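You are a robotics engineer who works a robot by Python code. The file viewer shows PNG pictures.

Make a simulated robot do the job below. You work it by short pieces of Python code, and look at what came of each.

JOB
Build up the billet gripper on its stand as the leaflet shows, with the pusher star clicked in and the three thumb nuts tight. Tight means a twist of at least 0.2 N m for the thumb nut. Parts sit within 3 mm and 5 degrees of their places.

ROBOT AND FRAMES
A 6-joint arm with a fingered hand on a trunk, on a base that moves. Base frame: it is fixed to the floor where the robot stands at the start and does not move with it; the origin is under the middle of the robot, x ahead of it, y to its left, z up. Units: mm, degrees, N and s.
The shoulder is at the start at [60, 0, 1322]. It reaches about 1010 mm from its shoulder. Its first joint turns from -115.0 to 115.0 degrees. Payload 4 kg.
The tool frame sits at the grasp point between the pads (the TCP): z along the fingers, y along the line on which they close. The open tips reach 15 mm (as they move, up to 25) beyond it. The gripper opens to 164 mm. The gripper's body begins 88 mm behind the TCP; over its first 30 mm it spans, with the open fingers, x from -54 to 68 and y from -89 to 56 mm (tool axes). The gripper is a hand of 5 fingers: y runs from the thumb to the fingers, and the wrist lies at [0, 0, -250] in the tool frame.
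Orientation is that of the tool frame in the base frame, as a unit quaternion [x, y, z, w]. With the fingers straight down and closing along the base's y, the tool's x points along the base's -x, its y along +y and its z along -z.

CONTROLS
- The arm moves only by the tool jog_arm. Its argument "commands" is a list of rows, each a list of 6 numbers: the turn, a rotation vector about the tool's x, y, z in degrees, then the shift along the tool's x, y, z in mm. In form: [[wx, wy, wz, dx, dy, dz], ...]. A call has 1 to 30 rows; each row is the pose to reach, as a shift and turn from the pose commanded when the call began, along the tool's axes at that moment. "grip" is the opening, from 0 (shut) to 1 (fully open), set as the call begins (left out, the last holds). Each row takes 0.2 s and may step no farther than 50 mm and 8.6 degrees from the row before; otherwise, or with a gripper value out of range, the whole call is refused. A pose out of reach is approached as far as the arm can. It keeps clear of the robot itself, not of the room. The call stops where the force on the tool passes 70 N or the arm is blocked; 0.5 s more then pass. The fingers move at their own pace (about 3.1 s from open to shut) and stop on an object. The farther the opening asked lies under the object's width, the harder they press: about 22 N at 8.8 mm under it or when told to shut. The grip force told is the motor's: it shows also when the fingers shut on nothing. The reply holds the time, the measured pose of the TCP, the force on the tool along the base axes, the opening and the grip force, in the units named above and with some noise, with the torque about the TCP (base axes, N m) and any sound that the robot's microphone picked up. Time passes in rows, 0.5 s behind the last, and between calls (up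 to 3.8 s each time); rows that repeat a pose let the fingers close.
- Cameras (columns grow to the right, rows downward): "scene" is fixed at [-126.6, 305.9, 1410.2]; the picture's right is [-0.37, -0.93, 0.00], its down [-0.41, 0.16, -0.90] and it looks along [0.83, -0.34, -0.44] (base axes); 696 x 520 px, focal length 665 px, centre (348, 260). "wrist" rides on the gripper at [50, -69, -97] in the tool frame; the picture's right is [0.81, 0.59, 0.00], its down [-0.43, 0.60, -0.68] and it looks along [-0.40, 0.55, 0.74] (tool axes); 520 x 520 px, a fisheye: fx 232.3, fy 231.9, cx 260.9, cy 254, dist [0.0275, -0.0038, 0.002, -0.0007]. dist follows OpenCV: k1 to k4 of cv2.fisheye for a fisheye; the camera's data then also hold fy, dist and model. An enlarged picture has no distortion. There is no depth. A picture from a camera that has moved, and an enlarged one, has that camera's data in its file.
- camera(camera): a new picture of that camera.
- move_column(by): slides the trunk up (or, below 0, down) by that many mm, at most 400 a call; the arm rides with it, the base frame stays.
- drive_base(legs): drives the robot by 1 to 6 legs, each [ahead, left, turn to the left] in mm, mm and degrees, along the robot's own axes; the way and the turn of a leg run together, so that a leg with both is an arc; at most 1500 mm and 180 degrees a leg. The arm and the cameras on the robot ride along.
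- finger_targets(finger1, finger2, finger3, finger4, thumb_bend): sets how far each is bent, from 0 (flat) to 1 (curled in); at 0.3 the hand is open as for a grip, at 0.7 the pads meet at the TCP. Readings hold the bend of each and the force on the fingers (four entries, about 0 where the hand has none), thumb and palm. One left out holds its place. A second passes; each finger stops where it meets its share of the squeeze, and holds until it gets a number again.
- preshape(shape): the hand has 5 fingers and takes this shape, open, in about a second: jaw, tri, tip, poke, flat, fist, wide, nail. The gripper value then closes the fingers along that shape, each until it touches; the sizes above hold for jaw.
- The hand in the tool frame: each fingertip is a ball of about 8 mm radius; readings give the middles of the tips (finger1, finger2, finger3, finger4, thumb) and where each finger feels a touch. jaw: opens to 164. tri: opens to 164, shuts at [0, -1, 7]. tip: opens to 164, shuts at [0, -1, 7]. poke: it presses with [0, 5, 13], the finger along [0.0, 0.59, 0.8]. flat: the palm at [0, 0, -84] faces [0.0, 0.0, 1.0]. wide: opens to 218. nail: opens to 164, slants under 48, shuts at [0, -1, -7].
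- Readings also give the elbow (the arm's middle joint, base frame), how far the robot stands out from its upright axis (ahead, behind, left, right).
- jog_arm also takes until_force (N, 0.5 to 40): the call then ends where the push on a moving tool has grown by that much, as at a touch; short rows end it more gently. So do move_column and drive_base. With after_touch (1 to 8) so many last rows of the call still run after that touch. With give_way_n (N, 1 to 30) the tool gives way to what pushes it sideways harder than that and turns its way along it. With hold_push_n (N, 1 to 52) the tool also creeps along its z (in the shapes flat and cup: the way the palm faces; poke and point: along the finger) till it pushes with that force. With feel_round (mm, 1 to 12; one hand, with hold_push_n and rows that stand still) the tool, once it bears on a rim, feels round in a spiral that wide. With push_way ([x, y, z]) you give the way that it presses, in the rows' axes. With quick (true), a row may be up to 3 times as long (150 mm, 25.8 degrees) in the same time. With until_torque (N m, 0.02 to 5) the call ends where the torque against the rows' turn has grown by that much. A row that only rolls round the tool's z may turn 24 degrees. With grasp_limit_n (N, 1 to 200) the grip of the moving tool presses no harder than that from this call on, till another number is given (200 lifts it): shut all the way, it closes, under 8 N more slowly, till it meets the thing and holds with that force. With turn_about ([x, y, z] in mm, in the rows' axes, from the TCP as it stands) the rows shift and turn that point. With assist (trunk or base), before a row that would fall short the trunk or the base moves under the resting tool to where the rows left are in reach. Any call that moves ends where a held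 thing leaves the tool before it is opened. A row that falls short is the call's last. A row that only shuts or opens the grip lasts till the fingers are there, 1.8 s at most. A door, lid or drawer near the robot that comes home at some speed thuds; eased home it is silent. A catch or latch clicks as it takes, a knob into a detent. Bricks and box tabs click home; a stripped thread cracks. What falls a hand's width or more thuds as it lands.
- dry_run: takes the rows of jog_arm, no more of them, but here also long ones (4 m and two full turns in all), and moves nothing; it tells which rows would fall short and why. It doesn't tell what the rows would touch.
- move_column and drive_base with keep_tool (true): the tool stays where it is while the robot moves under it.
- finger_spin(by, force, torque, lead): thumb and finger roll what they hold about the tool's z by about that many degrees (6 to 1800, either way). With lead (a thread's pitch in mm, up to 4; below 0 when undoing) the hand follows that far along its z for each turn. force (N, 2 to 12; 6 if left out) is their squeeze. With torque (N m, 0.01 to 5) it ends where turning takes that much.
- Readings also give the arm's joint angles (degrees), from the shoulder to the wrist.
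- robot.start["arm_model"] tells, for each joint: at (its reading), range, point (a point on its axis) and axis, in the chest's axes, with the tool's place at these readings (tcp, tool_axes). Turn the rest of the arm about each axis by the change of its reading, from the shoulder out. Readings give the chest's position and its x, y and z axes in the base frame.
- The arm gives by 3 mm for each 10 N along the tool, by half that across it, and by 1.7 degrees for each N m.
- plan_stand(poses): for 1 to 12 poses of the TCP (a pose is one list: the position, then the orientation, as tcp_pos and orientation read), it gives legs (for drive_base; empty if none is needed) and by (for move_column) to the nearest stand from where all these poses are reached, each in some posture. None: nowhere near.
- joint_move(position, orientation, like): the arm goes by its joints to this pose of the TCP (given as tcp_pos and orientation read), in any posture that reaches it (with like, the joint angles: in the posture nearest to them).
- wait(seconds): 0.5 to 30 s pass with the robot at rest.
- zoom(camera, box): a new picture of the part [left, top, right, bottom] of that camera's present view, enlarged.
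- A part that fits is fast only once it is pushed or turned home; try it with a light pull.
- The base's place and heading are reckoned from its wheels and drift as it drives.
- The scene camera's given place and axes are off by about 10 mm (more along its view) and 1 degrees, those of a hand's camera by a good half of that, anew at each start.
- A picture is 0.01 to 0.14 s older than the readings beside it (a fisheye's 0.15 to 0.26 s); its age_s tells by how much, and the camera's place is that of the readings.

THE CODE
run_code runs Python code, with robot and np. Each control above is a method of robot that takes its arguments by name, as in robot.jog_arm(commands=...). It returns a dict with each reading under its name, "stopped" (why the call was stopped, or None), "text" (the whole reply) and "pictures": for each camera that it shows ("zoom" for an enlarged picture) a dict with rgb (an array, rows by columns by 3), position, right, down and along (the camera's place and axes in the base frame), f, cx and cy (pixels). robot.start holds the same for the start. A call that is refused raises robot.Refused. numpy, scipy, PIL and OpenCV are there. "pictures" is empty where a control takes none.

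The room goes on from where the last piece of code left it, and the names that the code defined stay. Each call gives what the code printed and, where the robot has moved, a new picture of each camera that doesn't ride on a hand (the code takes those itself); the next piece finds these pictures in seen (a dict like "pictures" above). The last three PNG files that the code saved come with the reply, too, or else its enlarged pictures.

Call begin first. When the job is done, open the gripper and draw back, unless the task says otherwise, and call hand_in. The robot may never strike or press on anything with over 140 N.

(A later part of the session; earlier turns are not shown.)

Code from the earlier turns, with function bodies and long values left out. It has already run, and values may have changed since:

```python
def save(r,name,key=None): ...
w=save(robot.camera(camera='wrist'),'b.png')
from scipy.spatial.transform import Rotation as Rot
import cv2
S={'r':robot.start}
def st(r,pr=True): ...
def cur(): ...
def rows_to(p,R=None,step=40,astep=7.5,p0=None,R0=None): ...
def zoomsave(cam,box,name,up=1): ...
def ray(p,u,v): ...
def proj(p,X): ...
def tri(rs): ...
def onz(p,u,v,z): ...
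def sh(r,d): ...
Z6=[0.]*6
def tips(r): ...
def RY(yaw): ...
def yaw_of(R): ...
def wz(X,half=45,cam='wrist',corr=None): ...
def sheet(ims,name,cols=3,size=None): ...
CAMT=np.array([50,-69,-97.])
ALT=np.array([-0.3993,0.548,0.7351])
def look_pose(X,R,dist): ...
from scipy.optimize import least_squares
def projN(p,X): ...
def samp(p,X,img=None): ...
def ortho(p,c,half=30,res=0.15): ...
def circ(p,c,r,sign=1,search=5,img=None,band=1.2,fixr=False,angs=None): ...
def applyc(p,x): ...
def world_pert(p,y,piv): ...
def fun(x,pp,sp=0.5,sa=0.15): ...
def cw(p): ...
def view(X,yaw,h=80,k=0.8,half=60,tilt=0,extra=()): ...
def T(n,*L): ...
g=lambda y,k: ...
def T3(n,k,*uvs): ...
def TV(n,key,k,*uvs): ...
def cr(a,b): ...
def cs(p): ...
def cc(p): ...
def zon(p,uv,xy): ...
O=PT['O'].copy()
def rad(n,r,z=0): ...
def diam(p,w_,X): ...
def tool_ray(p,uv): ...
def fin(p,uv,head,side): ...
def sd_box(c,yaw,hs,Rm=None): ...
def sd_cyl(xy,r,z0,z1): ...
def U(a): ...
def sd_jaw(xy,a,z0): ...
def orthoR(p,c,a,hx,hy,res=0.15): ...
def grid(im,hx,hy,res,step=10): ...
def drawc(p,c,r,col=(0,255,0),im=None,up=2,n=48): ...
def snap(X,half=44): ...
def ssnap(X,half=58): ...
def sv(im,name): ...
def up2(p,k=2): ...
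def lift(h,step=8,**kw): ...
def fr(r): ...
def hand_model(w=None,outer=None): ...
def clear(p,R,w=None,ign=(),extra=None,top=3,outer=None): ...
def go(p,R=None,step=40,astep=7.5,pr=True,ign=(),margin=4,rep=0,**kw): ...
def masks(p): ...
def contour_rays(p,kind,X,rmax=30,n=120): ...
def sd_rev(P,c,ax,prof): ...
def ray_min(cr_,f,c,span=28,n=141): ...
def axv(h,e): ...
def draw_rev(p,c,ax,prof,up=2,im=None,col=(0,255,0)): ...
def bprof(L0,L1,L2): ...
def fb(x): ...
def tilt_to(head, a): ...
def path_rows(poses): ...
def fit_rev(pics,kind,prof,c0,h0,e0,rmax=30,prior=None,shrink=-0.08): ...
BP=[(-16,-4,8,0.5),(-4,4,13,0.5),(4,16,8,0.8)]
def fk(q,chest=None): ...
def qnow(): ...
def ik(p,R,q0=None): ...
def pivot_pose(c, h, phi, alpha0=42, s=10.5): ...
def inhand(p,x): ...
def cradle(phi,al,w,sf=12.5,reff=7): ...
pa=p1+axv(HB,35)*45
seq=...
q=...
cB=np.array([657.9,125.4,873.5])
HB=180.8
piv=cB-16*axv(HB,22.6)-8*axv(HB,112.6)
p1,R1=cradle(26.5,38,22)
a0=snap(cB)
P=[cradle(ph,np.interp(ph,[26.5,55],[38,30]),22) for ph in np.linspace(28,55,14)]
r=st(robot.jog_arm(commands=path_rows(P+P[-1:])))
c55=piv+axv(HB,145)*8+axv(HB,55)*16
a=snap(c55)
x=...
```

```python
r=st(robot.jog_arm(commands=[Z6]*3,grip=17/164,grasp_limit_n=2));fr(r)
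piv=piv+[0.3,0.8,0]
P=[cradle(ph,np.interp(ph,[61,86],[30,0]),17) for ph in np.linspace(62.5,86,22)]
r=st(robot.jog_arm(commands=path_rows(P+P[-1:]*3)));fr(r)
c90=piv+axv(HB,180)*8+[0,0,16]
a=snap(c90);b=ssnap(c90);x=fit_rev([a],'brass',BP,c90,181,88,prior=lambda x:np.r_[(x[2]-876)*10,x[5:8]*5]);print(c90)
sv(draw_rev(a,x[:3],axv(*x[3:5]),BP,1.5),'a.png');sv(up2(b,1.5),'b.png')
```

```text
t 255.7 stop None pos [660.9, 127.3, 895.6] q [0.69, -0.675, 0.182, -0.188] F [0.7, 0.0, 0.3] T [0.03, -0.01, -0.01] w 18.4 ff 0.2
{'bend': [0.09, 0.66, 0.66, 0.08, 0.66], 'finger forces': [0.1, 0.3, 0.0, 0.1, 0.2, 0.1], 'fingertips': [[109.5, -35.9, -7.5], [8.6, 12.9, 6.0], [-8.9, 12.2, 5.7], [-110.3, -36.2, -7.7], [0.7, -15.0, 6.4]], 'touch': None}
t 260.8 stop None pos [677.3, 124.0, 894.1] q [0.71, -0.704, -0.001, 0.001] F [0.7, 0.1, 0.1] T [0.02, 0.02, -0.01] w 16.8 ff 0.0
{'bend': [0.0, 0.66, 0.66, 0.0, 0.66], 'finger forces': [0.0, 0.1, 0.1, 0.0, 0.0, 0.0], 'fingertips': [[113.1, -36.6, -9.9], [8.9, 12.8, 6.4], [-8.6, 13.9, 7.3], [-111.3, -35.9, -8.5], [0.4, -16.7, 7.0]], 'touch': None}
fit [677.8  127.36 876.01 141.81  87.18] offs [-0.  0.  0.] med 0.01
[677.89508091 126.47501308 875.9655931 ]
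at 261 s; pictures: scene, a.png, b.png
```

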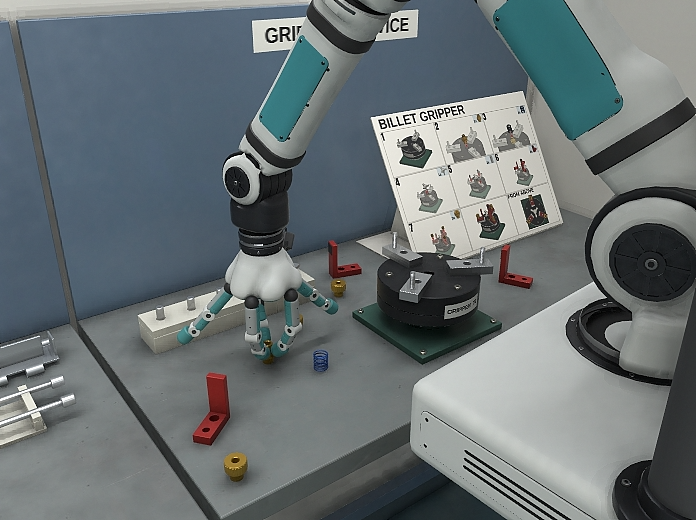

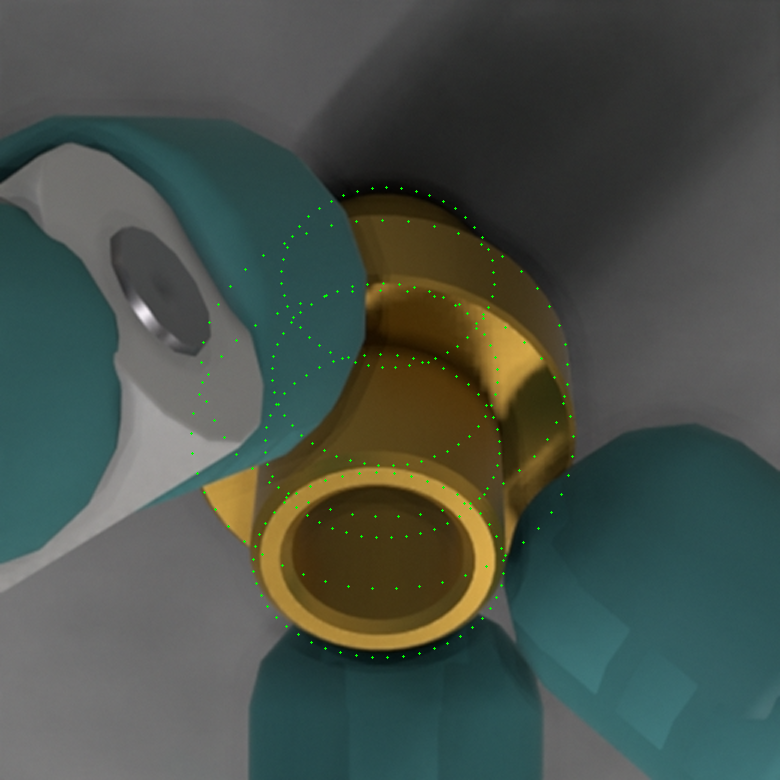

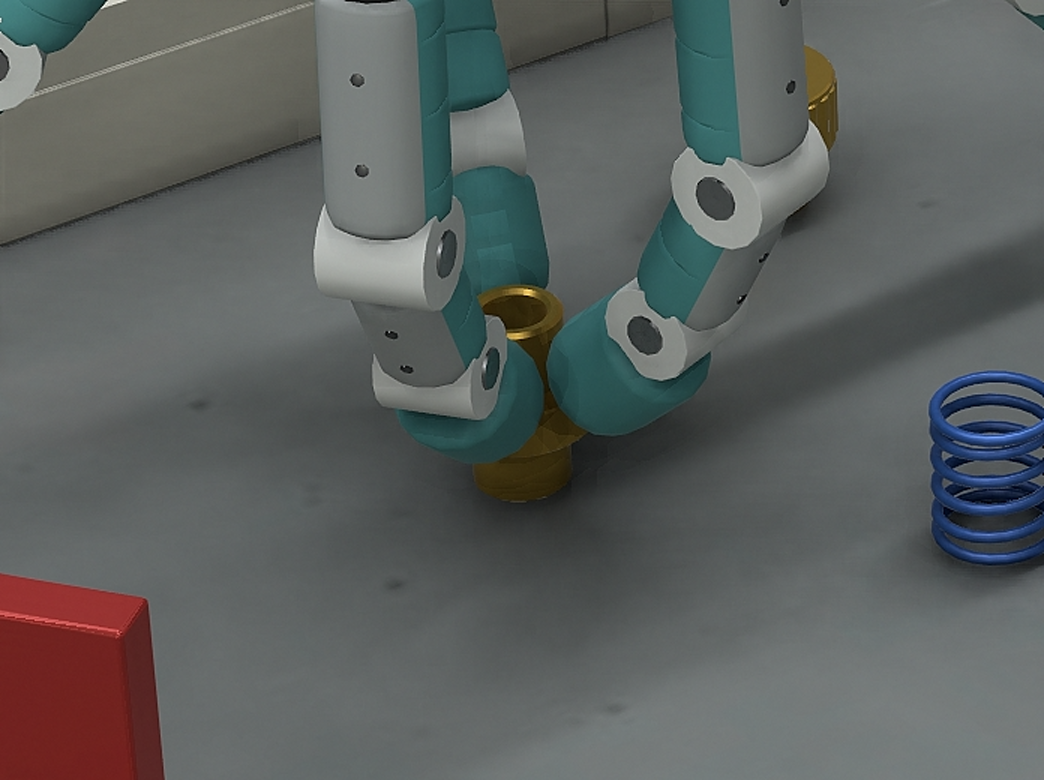

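```python
r=st(robot.jog_arm(commands=[Z6]*3,grip=38/164,grasp_limit_n=10));r=st(robot.wait(seconds=1))
r=lift(30,8)
go([678,126,975],RY(90),step=20,pr=False)
YB=-74.5
go([678,126,975],RY(YB),pr=False)
for yaw in(-74.5,-50,45.5): print(yaw,[clear(np.array([678,127,882.]),RY(yaw),38,outer=o) for o in(94,118)])
r=go([678,127,915],RY(YB),step=15,rep=2)
c90=np.array([678,127,876.])
def fit_up(a,kind,prof,c,rmax=30):
    CR=contour_rays(a,kind,c,rmax)
    def fb(x):
        cc_=np.r_[x[:2],c[2]];d=ray_min(CR,lambda P:sd_rev(P,cc_,np.array([0,0,1.]),prof),cc_)-x[2]
        return np.r_[np.where(CR['occ'],np.maximum(d,0),d),x[2]*5]
    f=least_squares(fb,np.r_[c[:2],0],loss='soft_l1',f_scale=0.15);print('up',f.x.round(2),np.median(np.abs(f.fun)).round(2));return np.r_[f.x[:2],c[2]]
a=snap(c90);c90=fit_up(a,'brass',BP,c90);sv(draw_rev(a,c90,np.array([0,0,1.]),BP,1.5),'a.png')
b=ssnap(c90);fit_up(b,'brass',BP,c90);sv(draw_rev(b,c90,np.array([0,0,1.]),BP,1.5),'b.png')
```

```text
t 262.0 stop None pos [677.3, 124.1, 894.1] q [0.71, -0.704, -0.001, 0.001] F [0.0, -0.5, 0.9] T [0.01, -0.02, -0.01] w 37.5 ff 0.1
t 263.0 stop None pos [677.3, 124.1, 894.1] q [0.71, -0.704, -0.001, 0.001] F [-0.3, 0.8, -0.4] T [0.01, 0.06, 0.03] w 37.5 ff 0.0
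t 264.3 stop None pos [678.1, 124.9, 925.5] q [0.71, -0.704, -0.001, 0.001] F [-0.3, -0.3, 0.8] T [-0.03, 0.01, 0.0] w 37.5 ff 0.0
-74.5 [[(6.3, 'table'), (24.2, 'spring'), (33.5, 'nutA')], [(7.0, 'table'), (16.8, 'jawL'), (33.5, 'nutA')]]
-50 [[(6.3, 'table'), (18.3, 'nutA'), (21.4, 'spring')], [(5.5, 'jawL'), (7.0, 'table'), (21.4, 'spring')]]
45.5 [[(-7.2, 'spring'), (6.3, 'table'), (10.4, 'rack')], [(-13.0, 'rack'), (7.0, 'table'), (15.7, 'spring')]]
t 271.4 stop None pos [675.3, 126.0, 913.7] q [0.605, 0.797, -0.001, -0.001] F [0.2, 0.5, 0.2] T [0.05, 0.03, -0.01] w 37.4 ff 0.1
up [6.7691e+02 1.2542e+02 1.3000e-01] 0.05
up [ 6.7685e+02  1.2679e+02 -1.2000e-01] 0.05
at 271 s; pictures: scene, a.png, b.png
```

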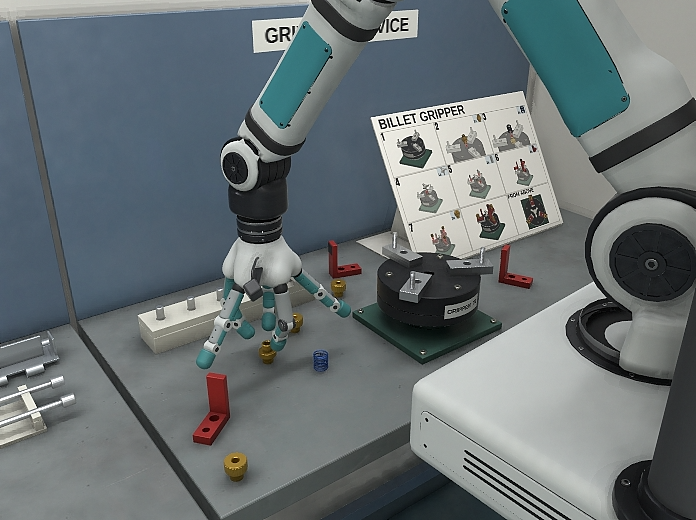

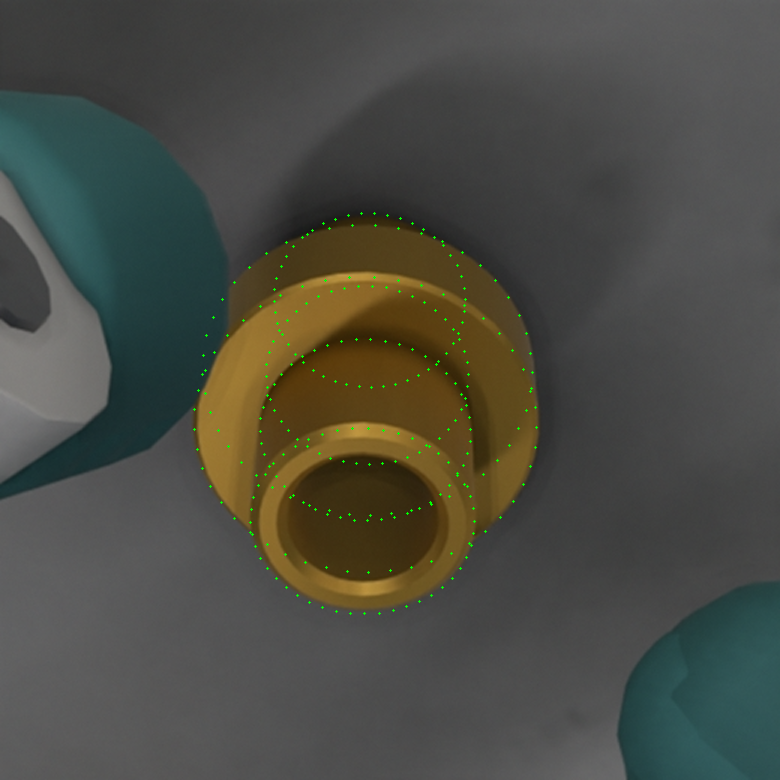

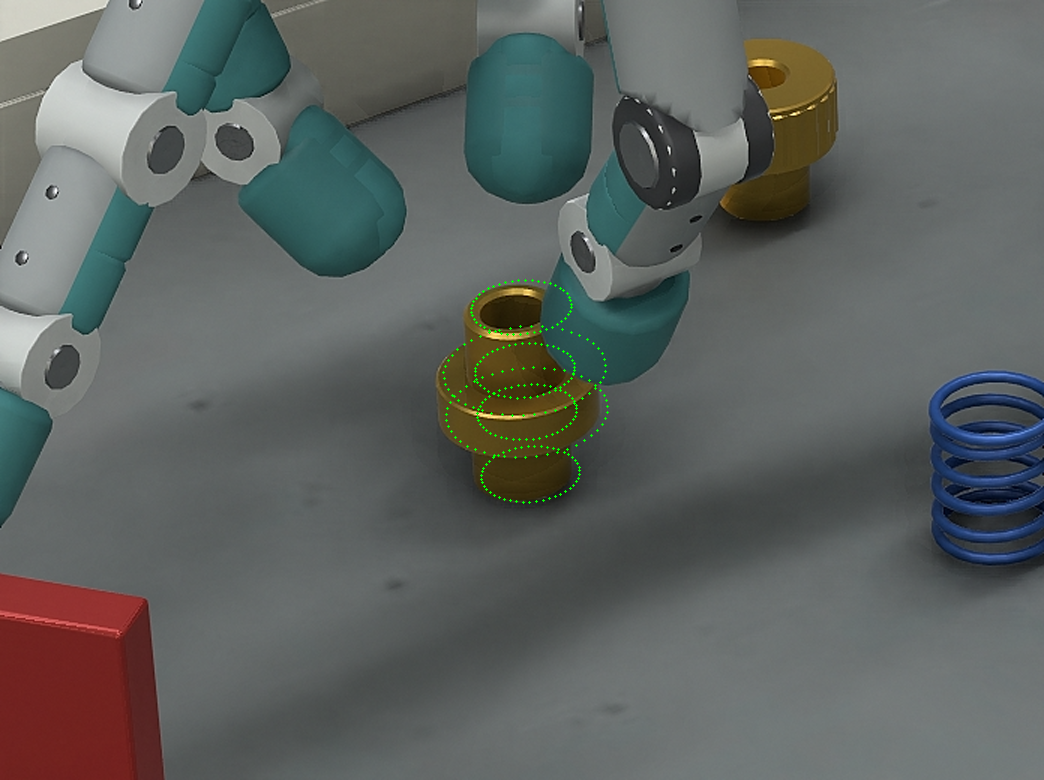

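```python
def fine(p,R,tol=0.8,n=3,**kw):
    kw.setdefault('margin',-50)
    for i in range(n):
        r=go(p,R,pr=False,rep=1,**kw);p0,R0_=cur()
        if np.abs(p0-p).max()<tol and np.degrees((R0_.inv()*R).magnitude())<0.35: break
    st(r);return r
def rel(d,n=1,rep=0,pr=True,**kw):
    p,R=cur();d=R.inv().apply(np.array(d,float))
    rows=[[0,0,0,*map(float,d*i/n)] for i in range(1,n+1)]
    return st(robot.jog_arm(commands=rows+rows[-1:]*rep,**kw),pr)
go([676.9,125.9,898],RY(YB),step=8,pr=False)
r=fine(np.array([676.9,125.9,882.]),RY(YB),step=6)
r=st(robot.jog_arm(commands=[Z6]*3,grip=10/164,grasp_limit_n=9));fr(r)
r=st(robot.finger_targets(finger1=0,finger4=0));fr(r)
r=rel([0,0,5],3)
def track(a,b):
    g=lambda p:cv2.GaussianBlur(np.clip(masks(p)['brass'],-0.03,0.15).astype(np.float32),(0,0),1)
    (dx,dy),_=cv2.phaseCorrelate(g(a),g(b));return round(dx-(b['cx']-a['cx']),2),round(dy-(b['cy']-a['cy']),2)
def hsnap(Xt=(0,0,8),half=44):
    v=np.array(Xt,float)-CAMT;c=np.array([v@[0.8082,0.5888,0],v@[-0.4328,0.5942,-0.678],v@ALT]);rr=np.hypot(c[0],c[1]);th=np.arctan2(rr,c[2])
    u=int(260.9+232.3*th*c[0]/rr);w_=int(254+232*th*c[1]/rr)
    p=robot.zoom(camera='wrist',box=[u-half,w_-half,u+half,w_+half])['pictures']['zoom'];p['tcp']=S['r']['tcp_pos'];p['q']=S['r']['orientation'];return p
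a=hsnap();r=st(robot.wait(seconds=12));fr(r);a2=hsnap();print('creep px',track(a,a2))
sheet([up2(a,1.5),up2(a2,1.5)],'a.png',2);b=ssnap(c90);sv(up2(b,1.5),'b.png')
```

```text
t 273.2 stop None pos [677.4, 125.8, 881.2] q [0.605, 0.797, -0.001, -0.001] F [-0.7, 1.2, 0.0] T [-0.02, 0.0, -0.01] w 37.4 ff 0.0
t 274.9 stop None pos [677.3, 125.7, 881.4] q [0.605, 0.797, -0.001, -0.001] F [0.7, 0.7, -0.1] T [-0.01, 0.03, 0.01] w 22.3 ff 6.6
{'bend': [0.17, 0.65, 0.64, 0.17, 0.64], 'finger forces': [0.0, 3.9, 4.3, 0.0, 5.7, 0.0], 'fingertips': [[99.4, -32.0, 0.4], [11.2, 14.9, 6.0], [-12.1, 16.2, 6.7], [-100.1, -32.2, -0.3], [0.4, -18.3, 6.2]], 'touch': [None, [5.9, 9.9, 6.7], [-6.1, 12.1, 7.3], None, [-0.6, -12.6, 6.9]]}
t 275.9 stop None pos [677.3, 125.7, 881.4] q [0.605, 0.797, -0.001, -0.001] F [-0.5, 0.6, -0.4] T [-0.02, 0.0, -0.01] w 90.9 ff 7.2
{'bend': [0.14, 0.65, 0.64, 0.14, 0.64], 'finger forces': [0.0, 3.9, 4.3, 0.1, 5.7, 0.0], 'fingertips': [[104.0, -34.1, -4.0], [11.2, 14.9, 6.0], [-12.1, 16.2, 6.7], [-103.8, -34.1, -4.0], [0.4, -18.3, 6.2]], 'touch': [None, [6.8, 9.8, 6.6], [-6.6, 12.0, 6.8], None, [-0.3, -12.8, 6.0]]}
t 276.9 stop None pos [677.9, 126.6, 886.6] q [0.605, 0.797, -0.001, -0.001] F [0.1, -0.2, 0.0] T [0.0, -0.02, 0.0] w 91.2 ff 7.3
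t 288.9 stop None pos [677.9, 126.7, 886.4] q [0.605, 0.797, -0.001, -0.001] F [-0.3, 0.2, -0.6] T [-0.01, 0.01, 0.01] w 91.2 ff 6.5
{'bend': [0.14, 0.65, 0.64, 0.13, 0.64], 'finger forces': [0.1, 3.8, 4.3, 0.0, 5.6, 0.0], 'fingertips': [[105.0, -33.9, -4.5], [11.2, 14.9, 6.0], [-12.1, 16.2, 6.7], [-104.5, -33.8, -4.4], [0.4, -18.3, 6.2]], 'touch': [None, [5.6, 10.4, 7.5], [-7.4, 12.2, 6.6], None, [-0.5, -12.6, 6.5]]}
creep px (0.0, -0.01)
at 289 s; pictures: scene, a.png, b.png
```

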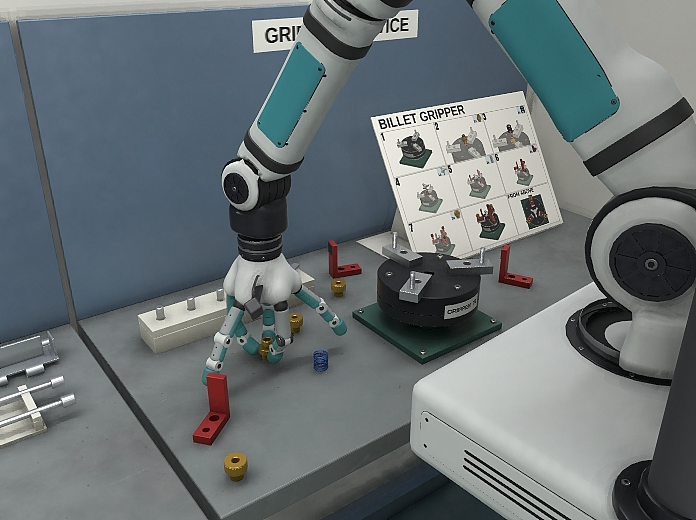

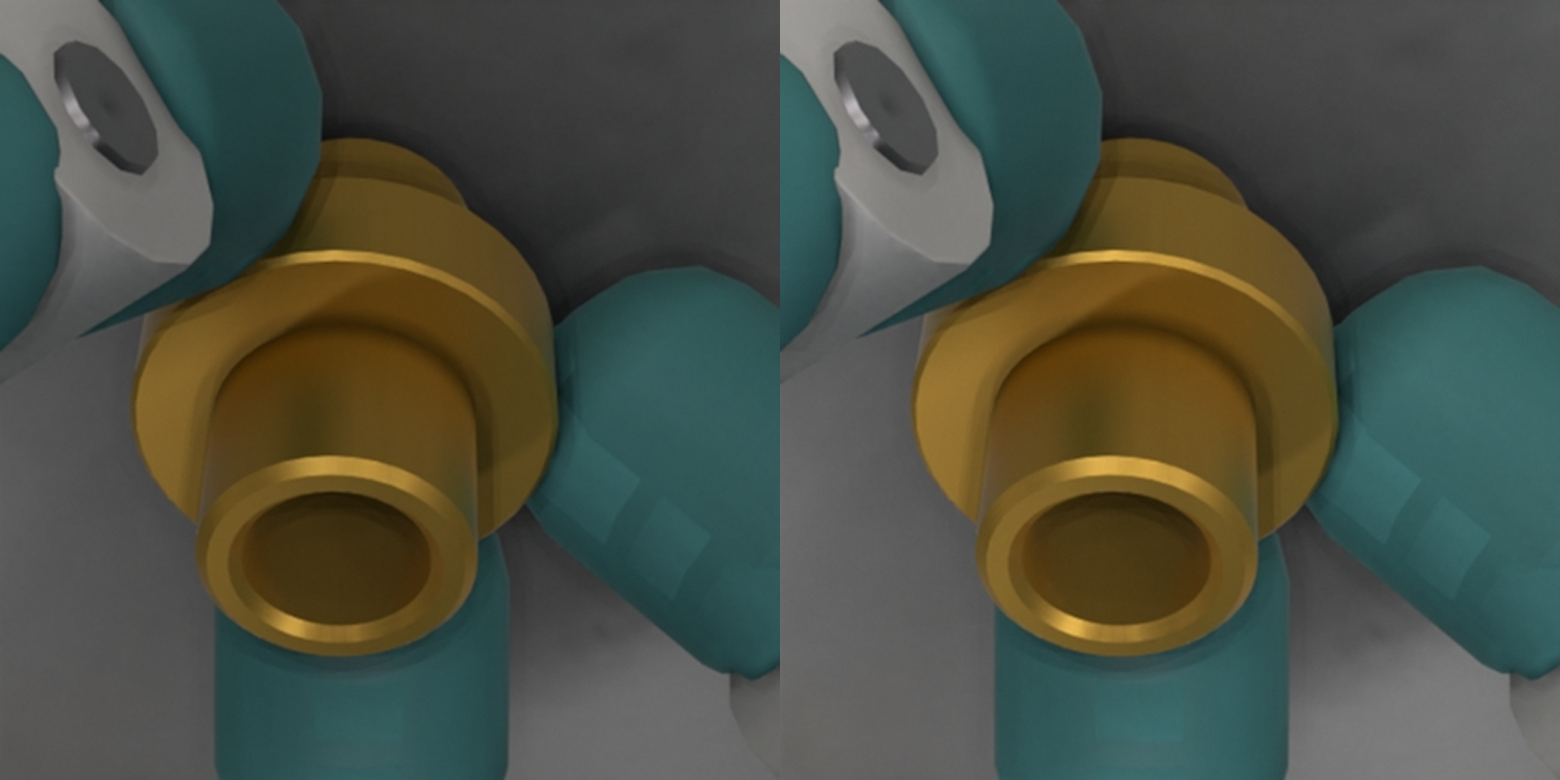

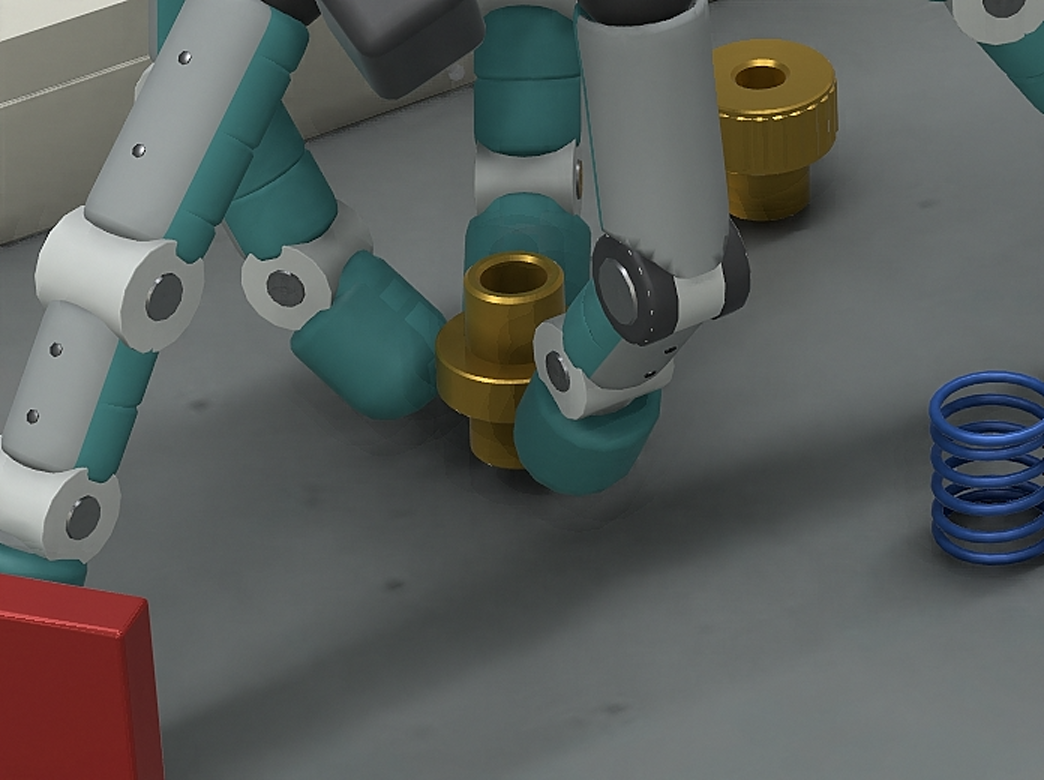

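```python
def toolR(p):
    M=Rot.from_matrix(np.stack([p['right'],p['down'],p['along']],1))
    return M
# nominal camera axes in the tool frame, from the start picture
_w=robot.start['pictures']['wrist'];CM=Rot.from_quat([0,1,0,0]).inv()*toolR(w)
def tool_pose(p):
    if p['rgb'].shape[1]==696: return np.array(p['tcp'],float),Rot.from_quat(p['q'])
    return np.array(p['tcp'],float),Rot.from_quat(p['q'])
def fit_hand(pics,kind,prof,c0,zprior=None,zw=3,rmax=30):
    CRs=[]
    for p in pics:
        t,R=tool_pose(p);k=contour_rays(p,kind,t+R.apply(c0),rmax);k['o']=R.inv().apply(k['o']-t);k['D']=R.inv().apply(k['D']);k['scene']=p['rgb'].shape[1]==696;CRs.append(k)
    def fb(x):
        c=x[:3];ax=np.array([x[3]/57.3,x[4]/57.3,-1]);ax/=np.linalg.norm(ax);out=[]
        for i,k in enumerate(CRs):
            o_=x[6+3*i:9+3*i];d=ray_min(k,lambda P:sd_rev(P,c+o_,ax,prof),c)-(x[5] if not k['scene'] else -0.1)
            out+=[np.where(k['occ'],np.maximum(d,0),d),o_*(0.5 if k['scene'] else 10)]
        out.append([x[5]*3]+([(c[2]-zprior)*zw] if zprior is not None else []))
        return np.concatenate(out)
    f=least_squares(fb,np.r_[c0,0,0,0,np.zeros(3*len(pics))],loss='soft_l1',f_scale=0.15);x=f.x
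    ax=np.array([x[3]/57.3,x[4]/57.3,-1]);ax/=np.linalg.norm(ax)
    print('hand c',x[:3].round(2),'lean',x[3:5].round(1),'sh',x[5].round(2),'offs',x[6:].round(1));return x[:3],ax
def draw_hand(p,c,ax,prof,up=1.5):
    t,R=tool_pose(p);return draw_rev(p,t+R.apply(c),R.apply(ax),prof,up)
hc,hax=fit_hand([a2,b],'brass',BP,np.array([0,0,5.4]),5.4)
sv(draw_hand(a2,hc,hax,BP),'a.png');sv(draw_hand(b,hc,hax,BP),'b.png')
```

```text
hand c [-1.38  1.14  5.39] lean [-1.5  1.1] sh 0.51 offs [-0.  -0.  -0.   0.4  0.1  0.4]
at 289 s; pictures: a.png, b.png
```

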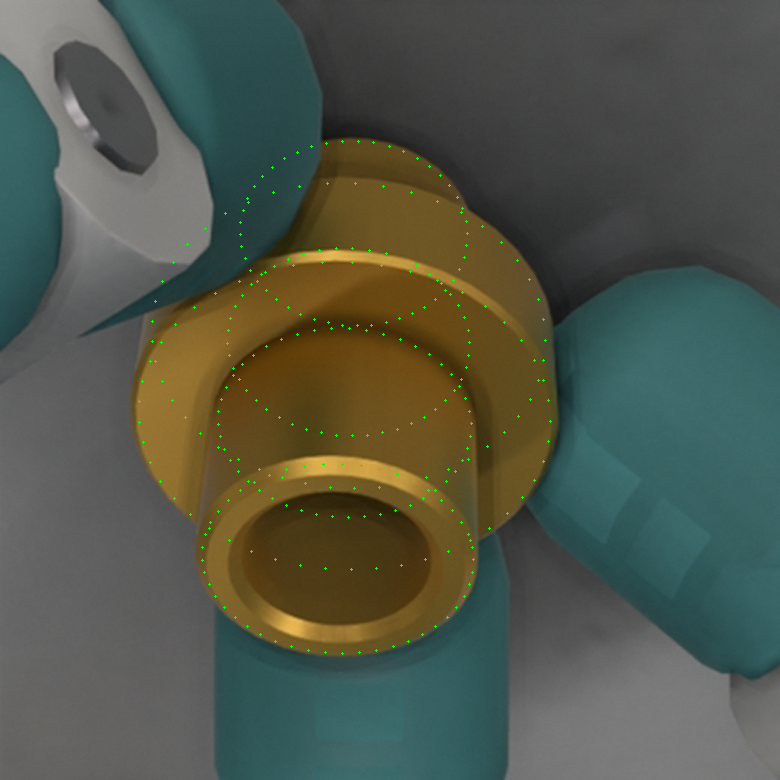

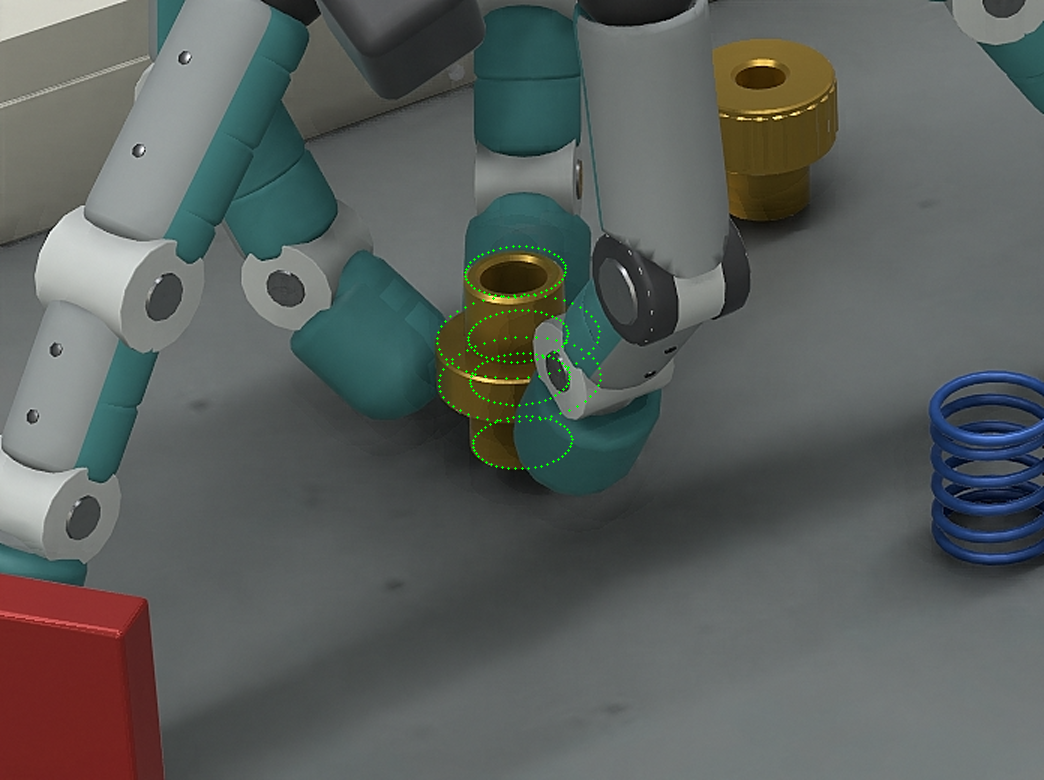

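```python
S['extra']=np.array([[0,0,5,13],[0,0,13,8]])
r=rel([0,0,30],6);a3=hsnap();print('creep',track(a2,a3));fr(r)
p,_=cur();r=go([p[0],p[1],1030],RY(YB),step=12);a4=hsnap();print('creep',track(a2,a4))
assert max(map(abs,track(a2,a4)))<6
r=go([*O[:2],1030],RY(YB),step=12);a4=hsnap();print('creep',track(a2,a4));fr(r)
go([*O[:2],990],RY(YB),step=10,pr=False)
r=fine(np.array([*O[:2],985.]),RY(YB))
a5=hsnap((0,0,22),50);print(clear(np.array([*O[:2],966.]),RY(YB)))
c,rr,e=circ(cw(a5),O,8.6,search=3);print(c,rr,e)
sv(drawc(a5,O,8.6),'a.png');b=ssnap([*O[:2],965]);sv(drawc(b,O,8.6),'b.png')
```

```text
t 290.5 stop None pos [677.0, 127.1, 917.0] q [0.605, 0.797, -0.001, -0.001] F [-0.1, 0.0, -1.1] T [-0.02, 0.02, 0.02] w 91.2 ff 6.8
creep (-0.01, -20.08)
{'bend': [0.14, 0.65, 0.64, 0.13, 0.64], 'finger forces': [0.1, 3.8, 4.2, 0.0, 5.6, 0.0], 'fingertips': [[105.0, -33.9, -4.5], [11.2, 14.9, 6.0], [-12.1, 16.2, 6.7], [-104.5, -33.8, -4.4], [0.4, -18.3, 6.2]], 'touch': [None, [6.2, 9.3, 7.5], [-6.4, 11.8, 6.9], None, [-0.6, -13.7, 4.9]]}
t 292.9 stop None pos [675.1, 126.0, 1030.0] q [0.607, 0.795, 0.002, 0.002] F [0.2, 1.1, -1.4] T [0.02, 0.0, -0.01] w 91.2 ff 7.0
creep (-0.49, 0.61)
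t 298.1 stop None pos [694.6, -140.1, 1029.2] q [0.607, 0.795, 0.002, 0.002] F [-0.3, -0.8, 0.9] T [0.05, -0.02, -0.04] w 91.2 ff 6.9
creep (-0.32, 0.52)
{'bend': [0.14, 0.65, 0.64, 0.13, 0.64], 'finger forces': [0.0, 3.8, 4.3, 0.0, 5.5, 0.0], 'fingertips': [[105.0, -33.9, -4.5], [11.2, 14.9, 6.0], [-12.1, 16.2, 6.7], [-104.5, -33.8, -4.4], [0.4, -18.3, 6.2]], 'touch': [None, [6.7, 10.1, 7.0], [-7.4, 12.3, 7.5], None, [-1.3, -12.4, 5.6]]}
t 300.7 stop None pos [693.0, -139.0, 984.8] q [0.603, 0.798, -0.001, -0.004] F [0.4, 0.0, -0.3] T [-0.01, -0.02, 0.01] w 91.2 ff 6.6
[(-1.5, 'sliderA'), (1.0, 'body'), (2.8, 'sliderC')]
[ 691.971381   -138.04169788  949.98111409] 8.65358061983728 0.3683301474102718
at 301 s; pictures: scene, a.png, b.png
```

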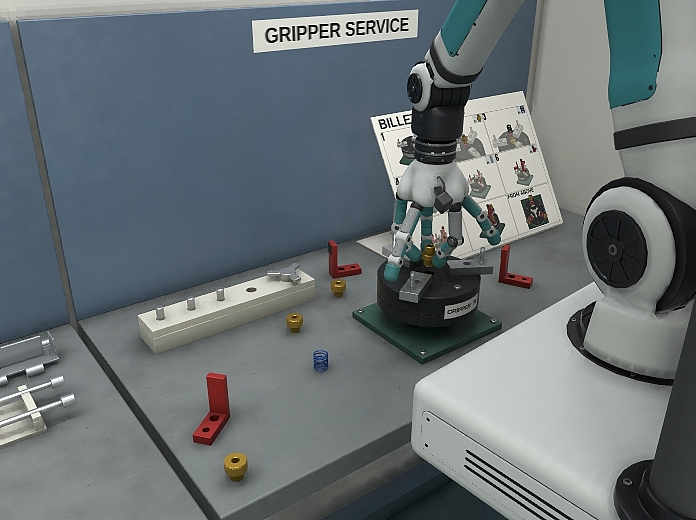

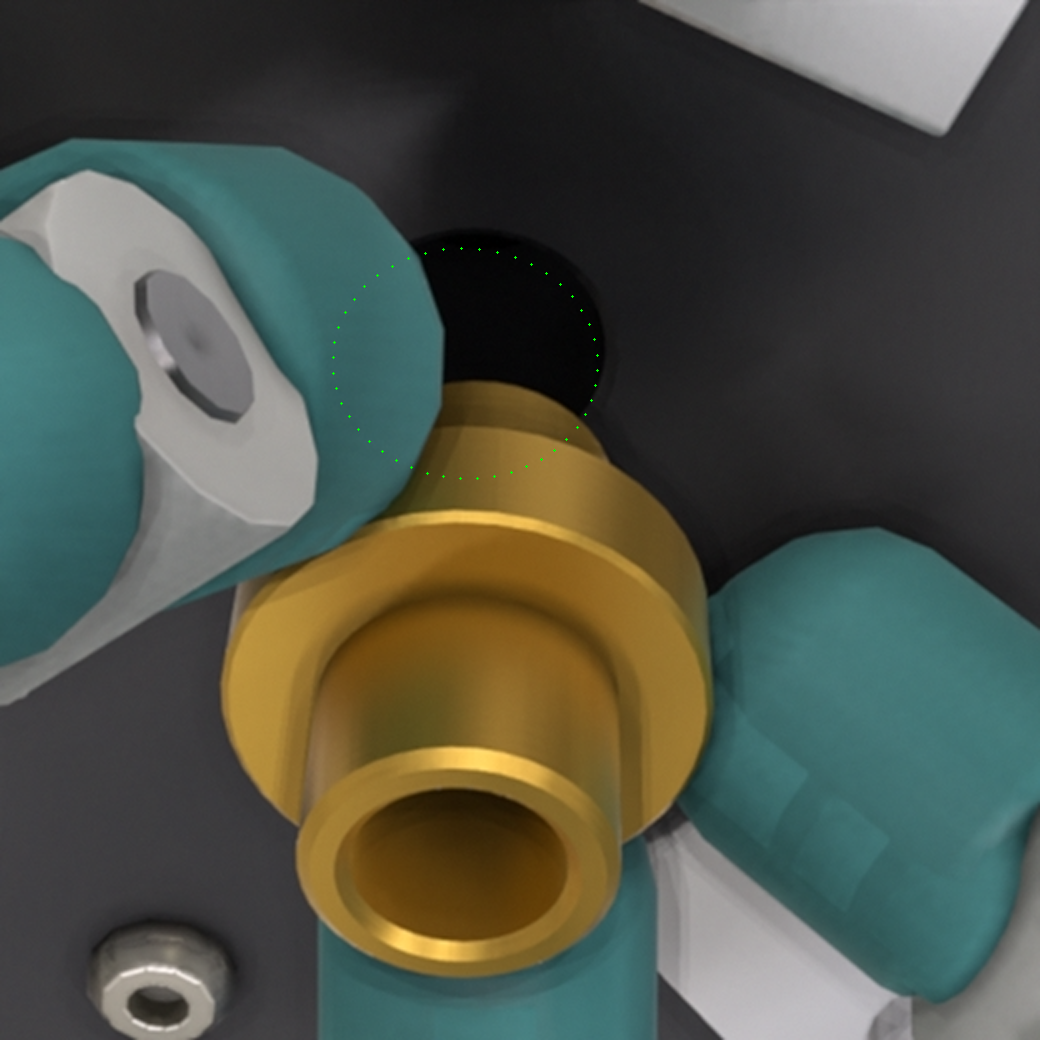

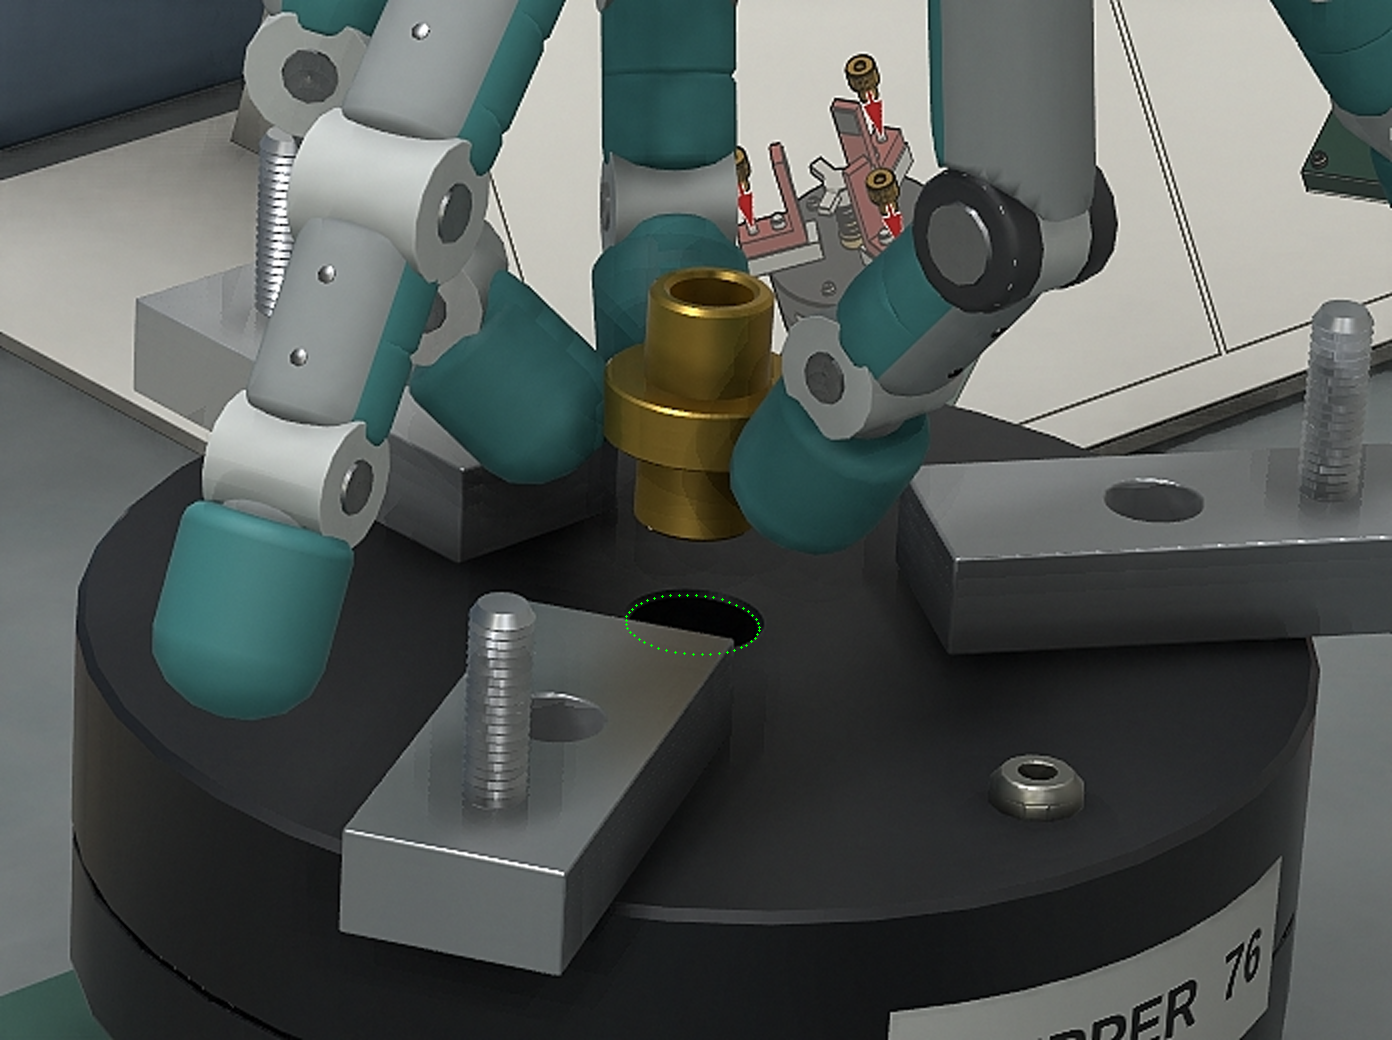

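```python
r=fine(np.array([692.4,-138.2,974.]),RY(YB),tol=0.6)
a5=hsnap((0,0,18),44);sv(drawc(a5,O,8.6,up=1.5),'a.png')
r=rel([0,0,-8],8,until_force=3);fr(r)
b=ssnap([*O[:2],965]);sv(up2(b,1.5),'b.png');sv(up2(hsnap((0,0,14)),1.5),'c.png')
```

```text
t 301.3 stop None pos [692.5, -138.7, 974.2] q [0.606, 0.795, 0.0, 0.0] F [0.0, 0.6, -1.2] T [0.0, -0.02, 0.0] w 91.2 ff 6.9
t 303.2 stop None pos [692.3, -137.9, 966.2] q [0.606, 0.795, 0.0, 0.0] F [0.1, -1.2, -1.1] T [0.03, 0.01, 0.04] w 91.2 ff 6.5
{'bend': [0.14, 0.65, 0.64, 0.13, 0.64], 'finger forces': [0.0, 3.7, 4.1, 0.0, 5.6, 0.1], 'fingertips': [[105.0, -33.9, -4.5], [11.2, 14.9, 6.0], [-12.1, 16.2, 6.7], [-104.5, -33.8, -4.4], [0.4, -18.3, 6.2]], 'touch': [None, [5.9, 10.1, 7.2], [-7.5, 12.3, 6.0], None, [-0.5, -13.3, 5.6]]}
at 303 s; pictures: scene, a.png, b.png, c.png
```

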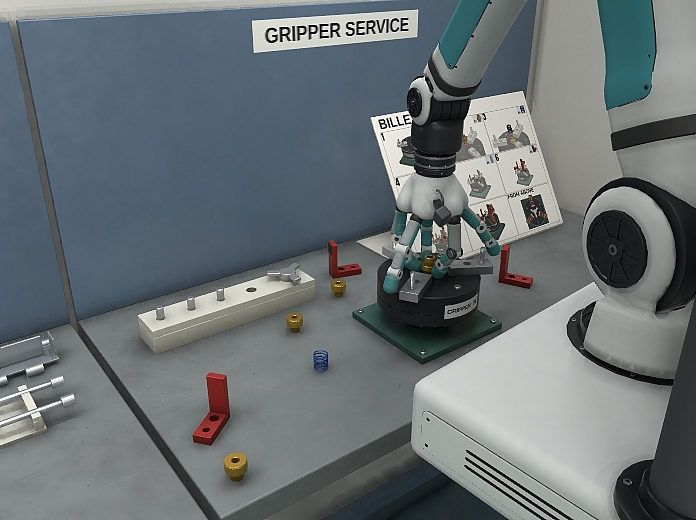

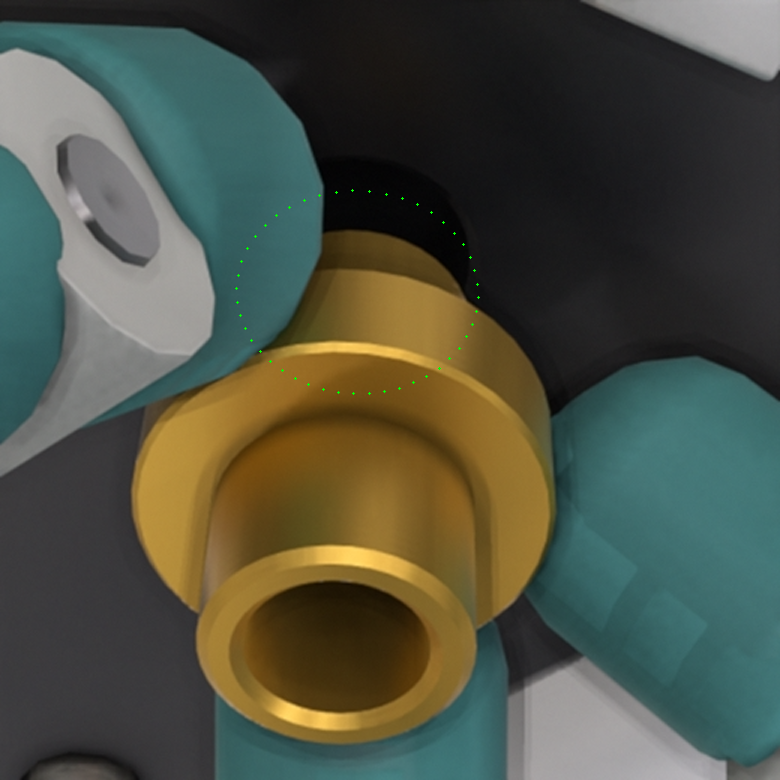

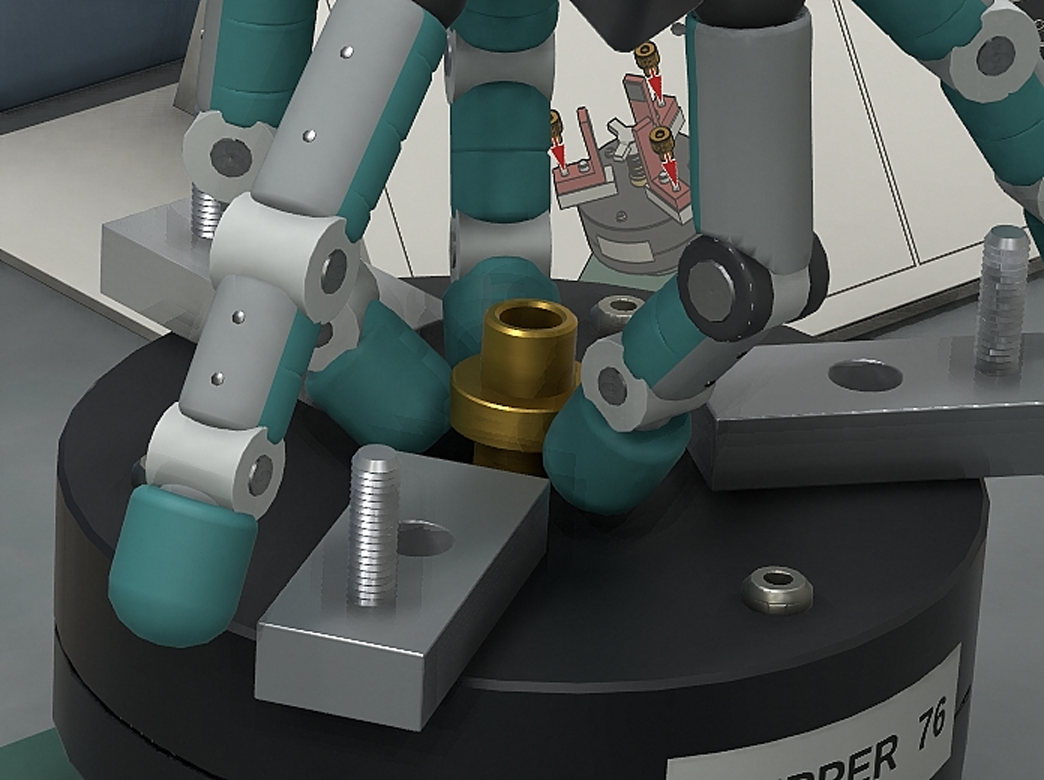

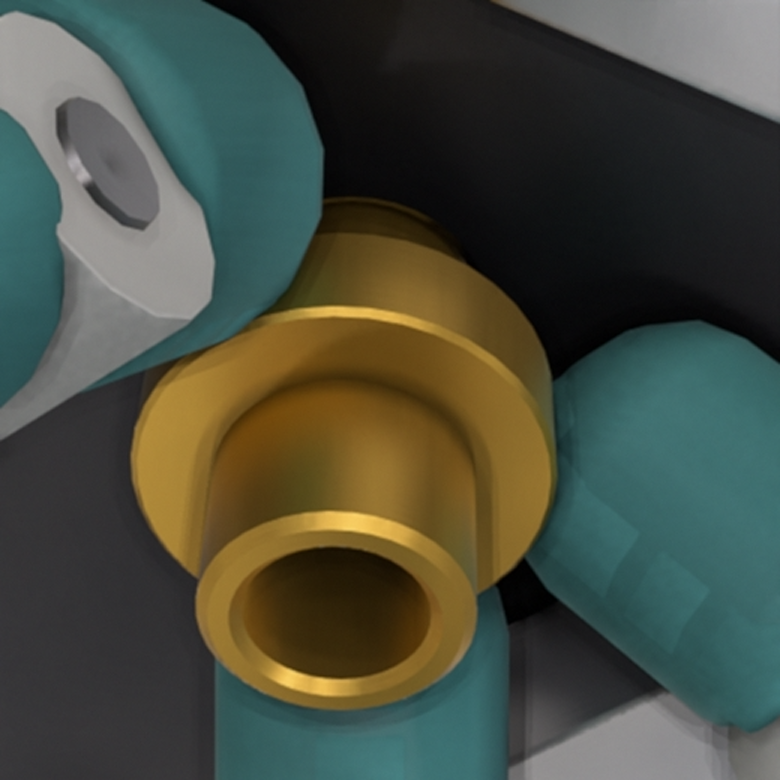

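```python
r=rel([0,0,-4],5,until_force=2.5);fr(r);r=st(robot.wait(seconds=1));print(r['mean force'])
b=ssnap([*O[:2],965]);sv(up2(b,1.5),'b.png');sv(up2(hsnap((0,0,14)),1.5),'c.png')
```

```text
t 304.8 stop stopped in row 5: the force on the tool changed by as much as was asked; the commanded pose now lies on the row's line, as far along as the tool got pos [691.7, -138.8, 966.0] q [0.606, 0.795, 0.001, 0.0] F [-0.7, -0.8, -0.3] T [0.03, 0.01, 0.0] w 96.2 ff 7.6
{'bend': [0.1, 0.65, 0.64, 0.09, 0.64], 'finger forces': [0.0, 3.8, 4.9, 0.0, 5.9, 0.0], 'fingertips': [[108.9, -35.3, -7.8], [10.9, 13.9, 5.7], [-13.3, 15.0, 5.8], [-109.4, -36.6, -8.8], [0.0, -18.8, 6.3]], 'touch': [None, [5.7, 10.5, 6.0], [-8.4, 13.3, 6.1], None, [-0.9, -13.5, 6.5]]}
t 305.8 stop None pos [691.7, -138.8, 966.0] q [0.606, 0.795, 0.001, 0.0] F [-1.1, -0.3, -0.2] T [-0.02, 0.0, 0.0] w 98.3 ff 7.3
[-1.32, -0.24, 0.03]
at 306 s; pictures: scene, b.png, c.png
```

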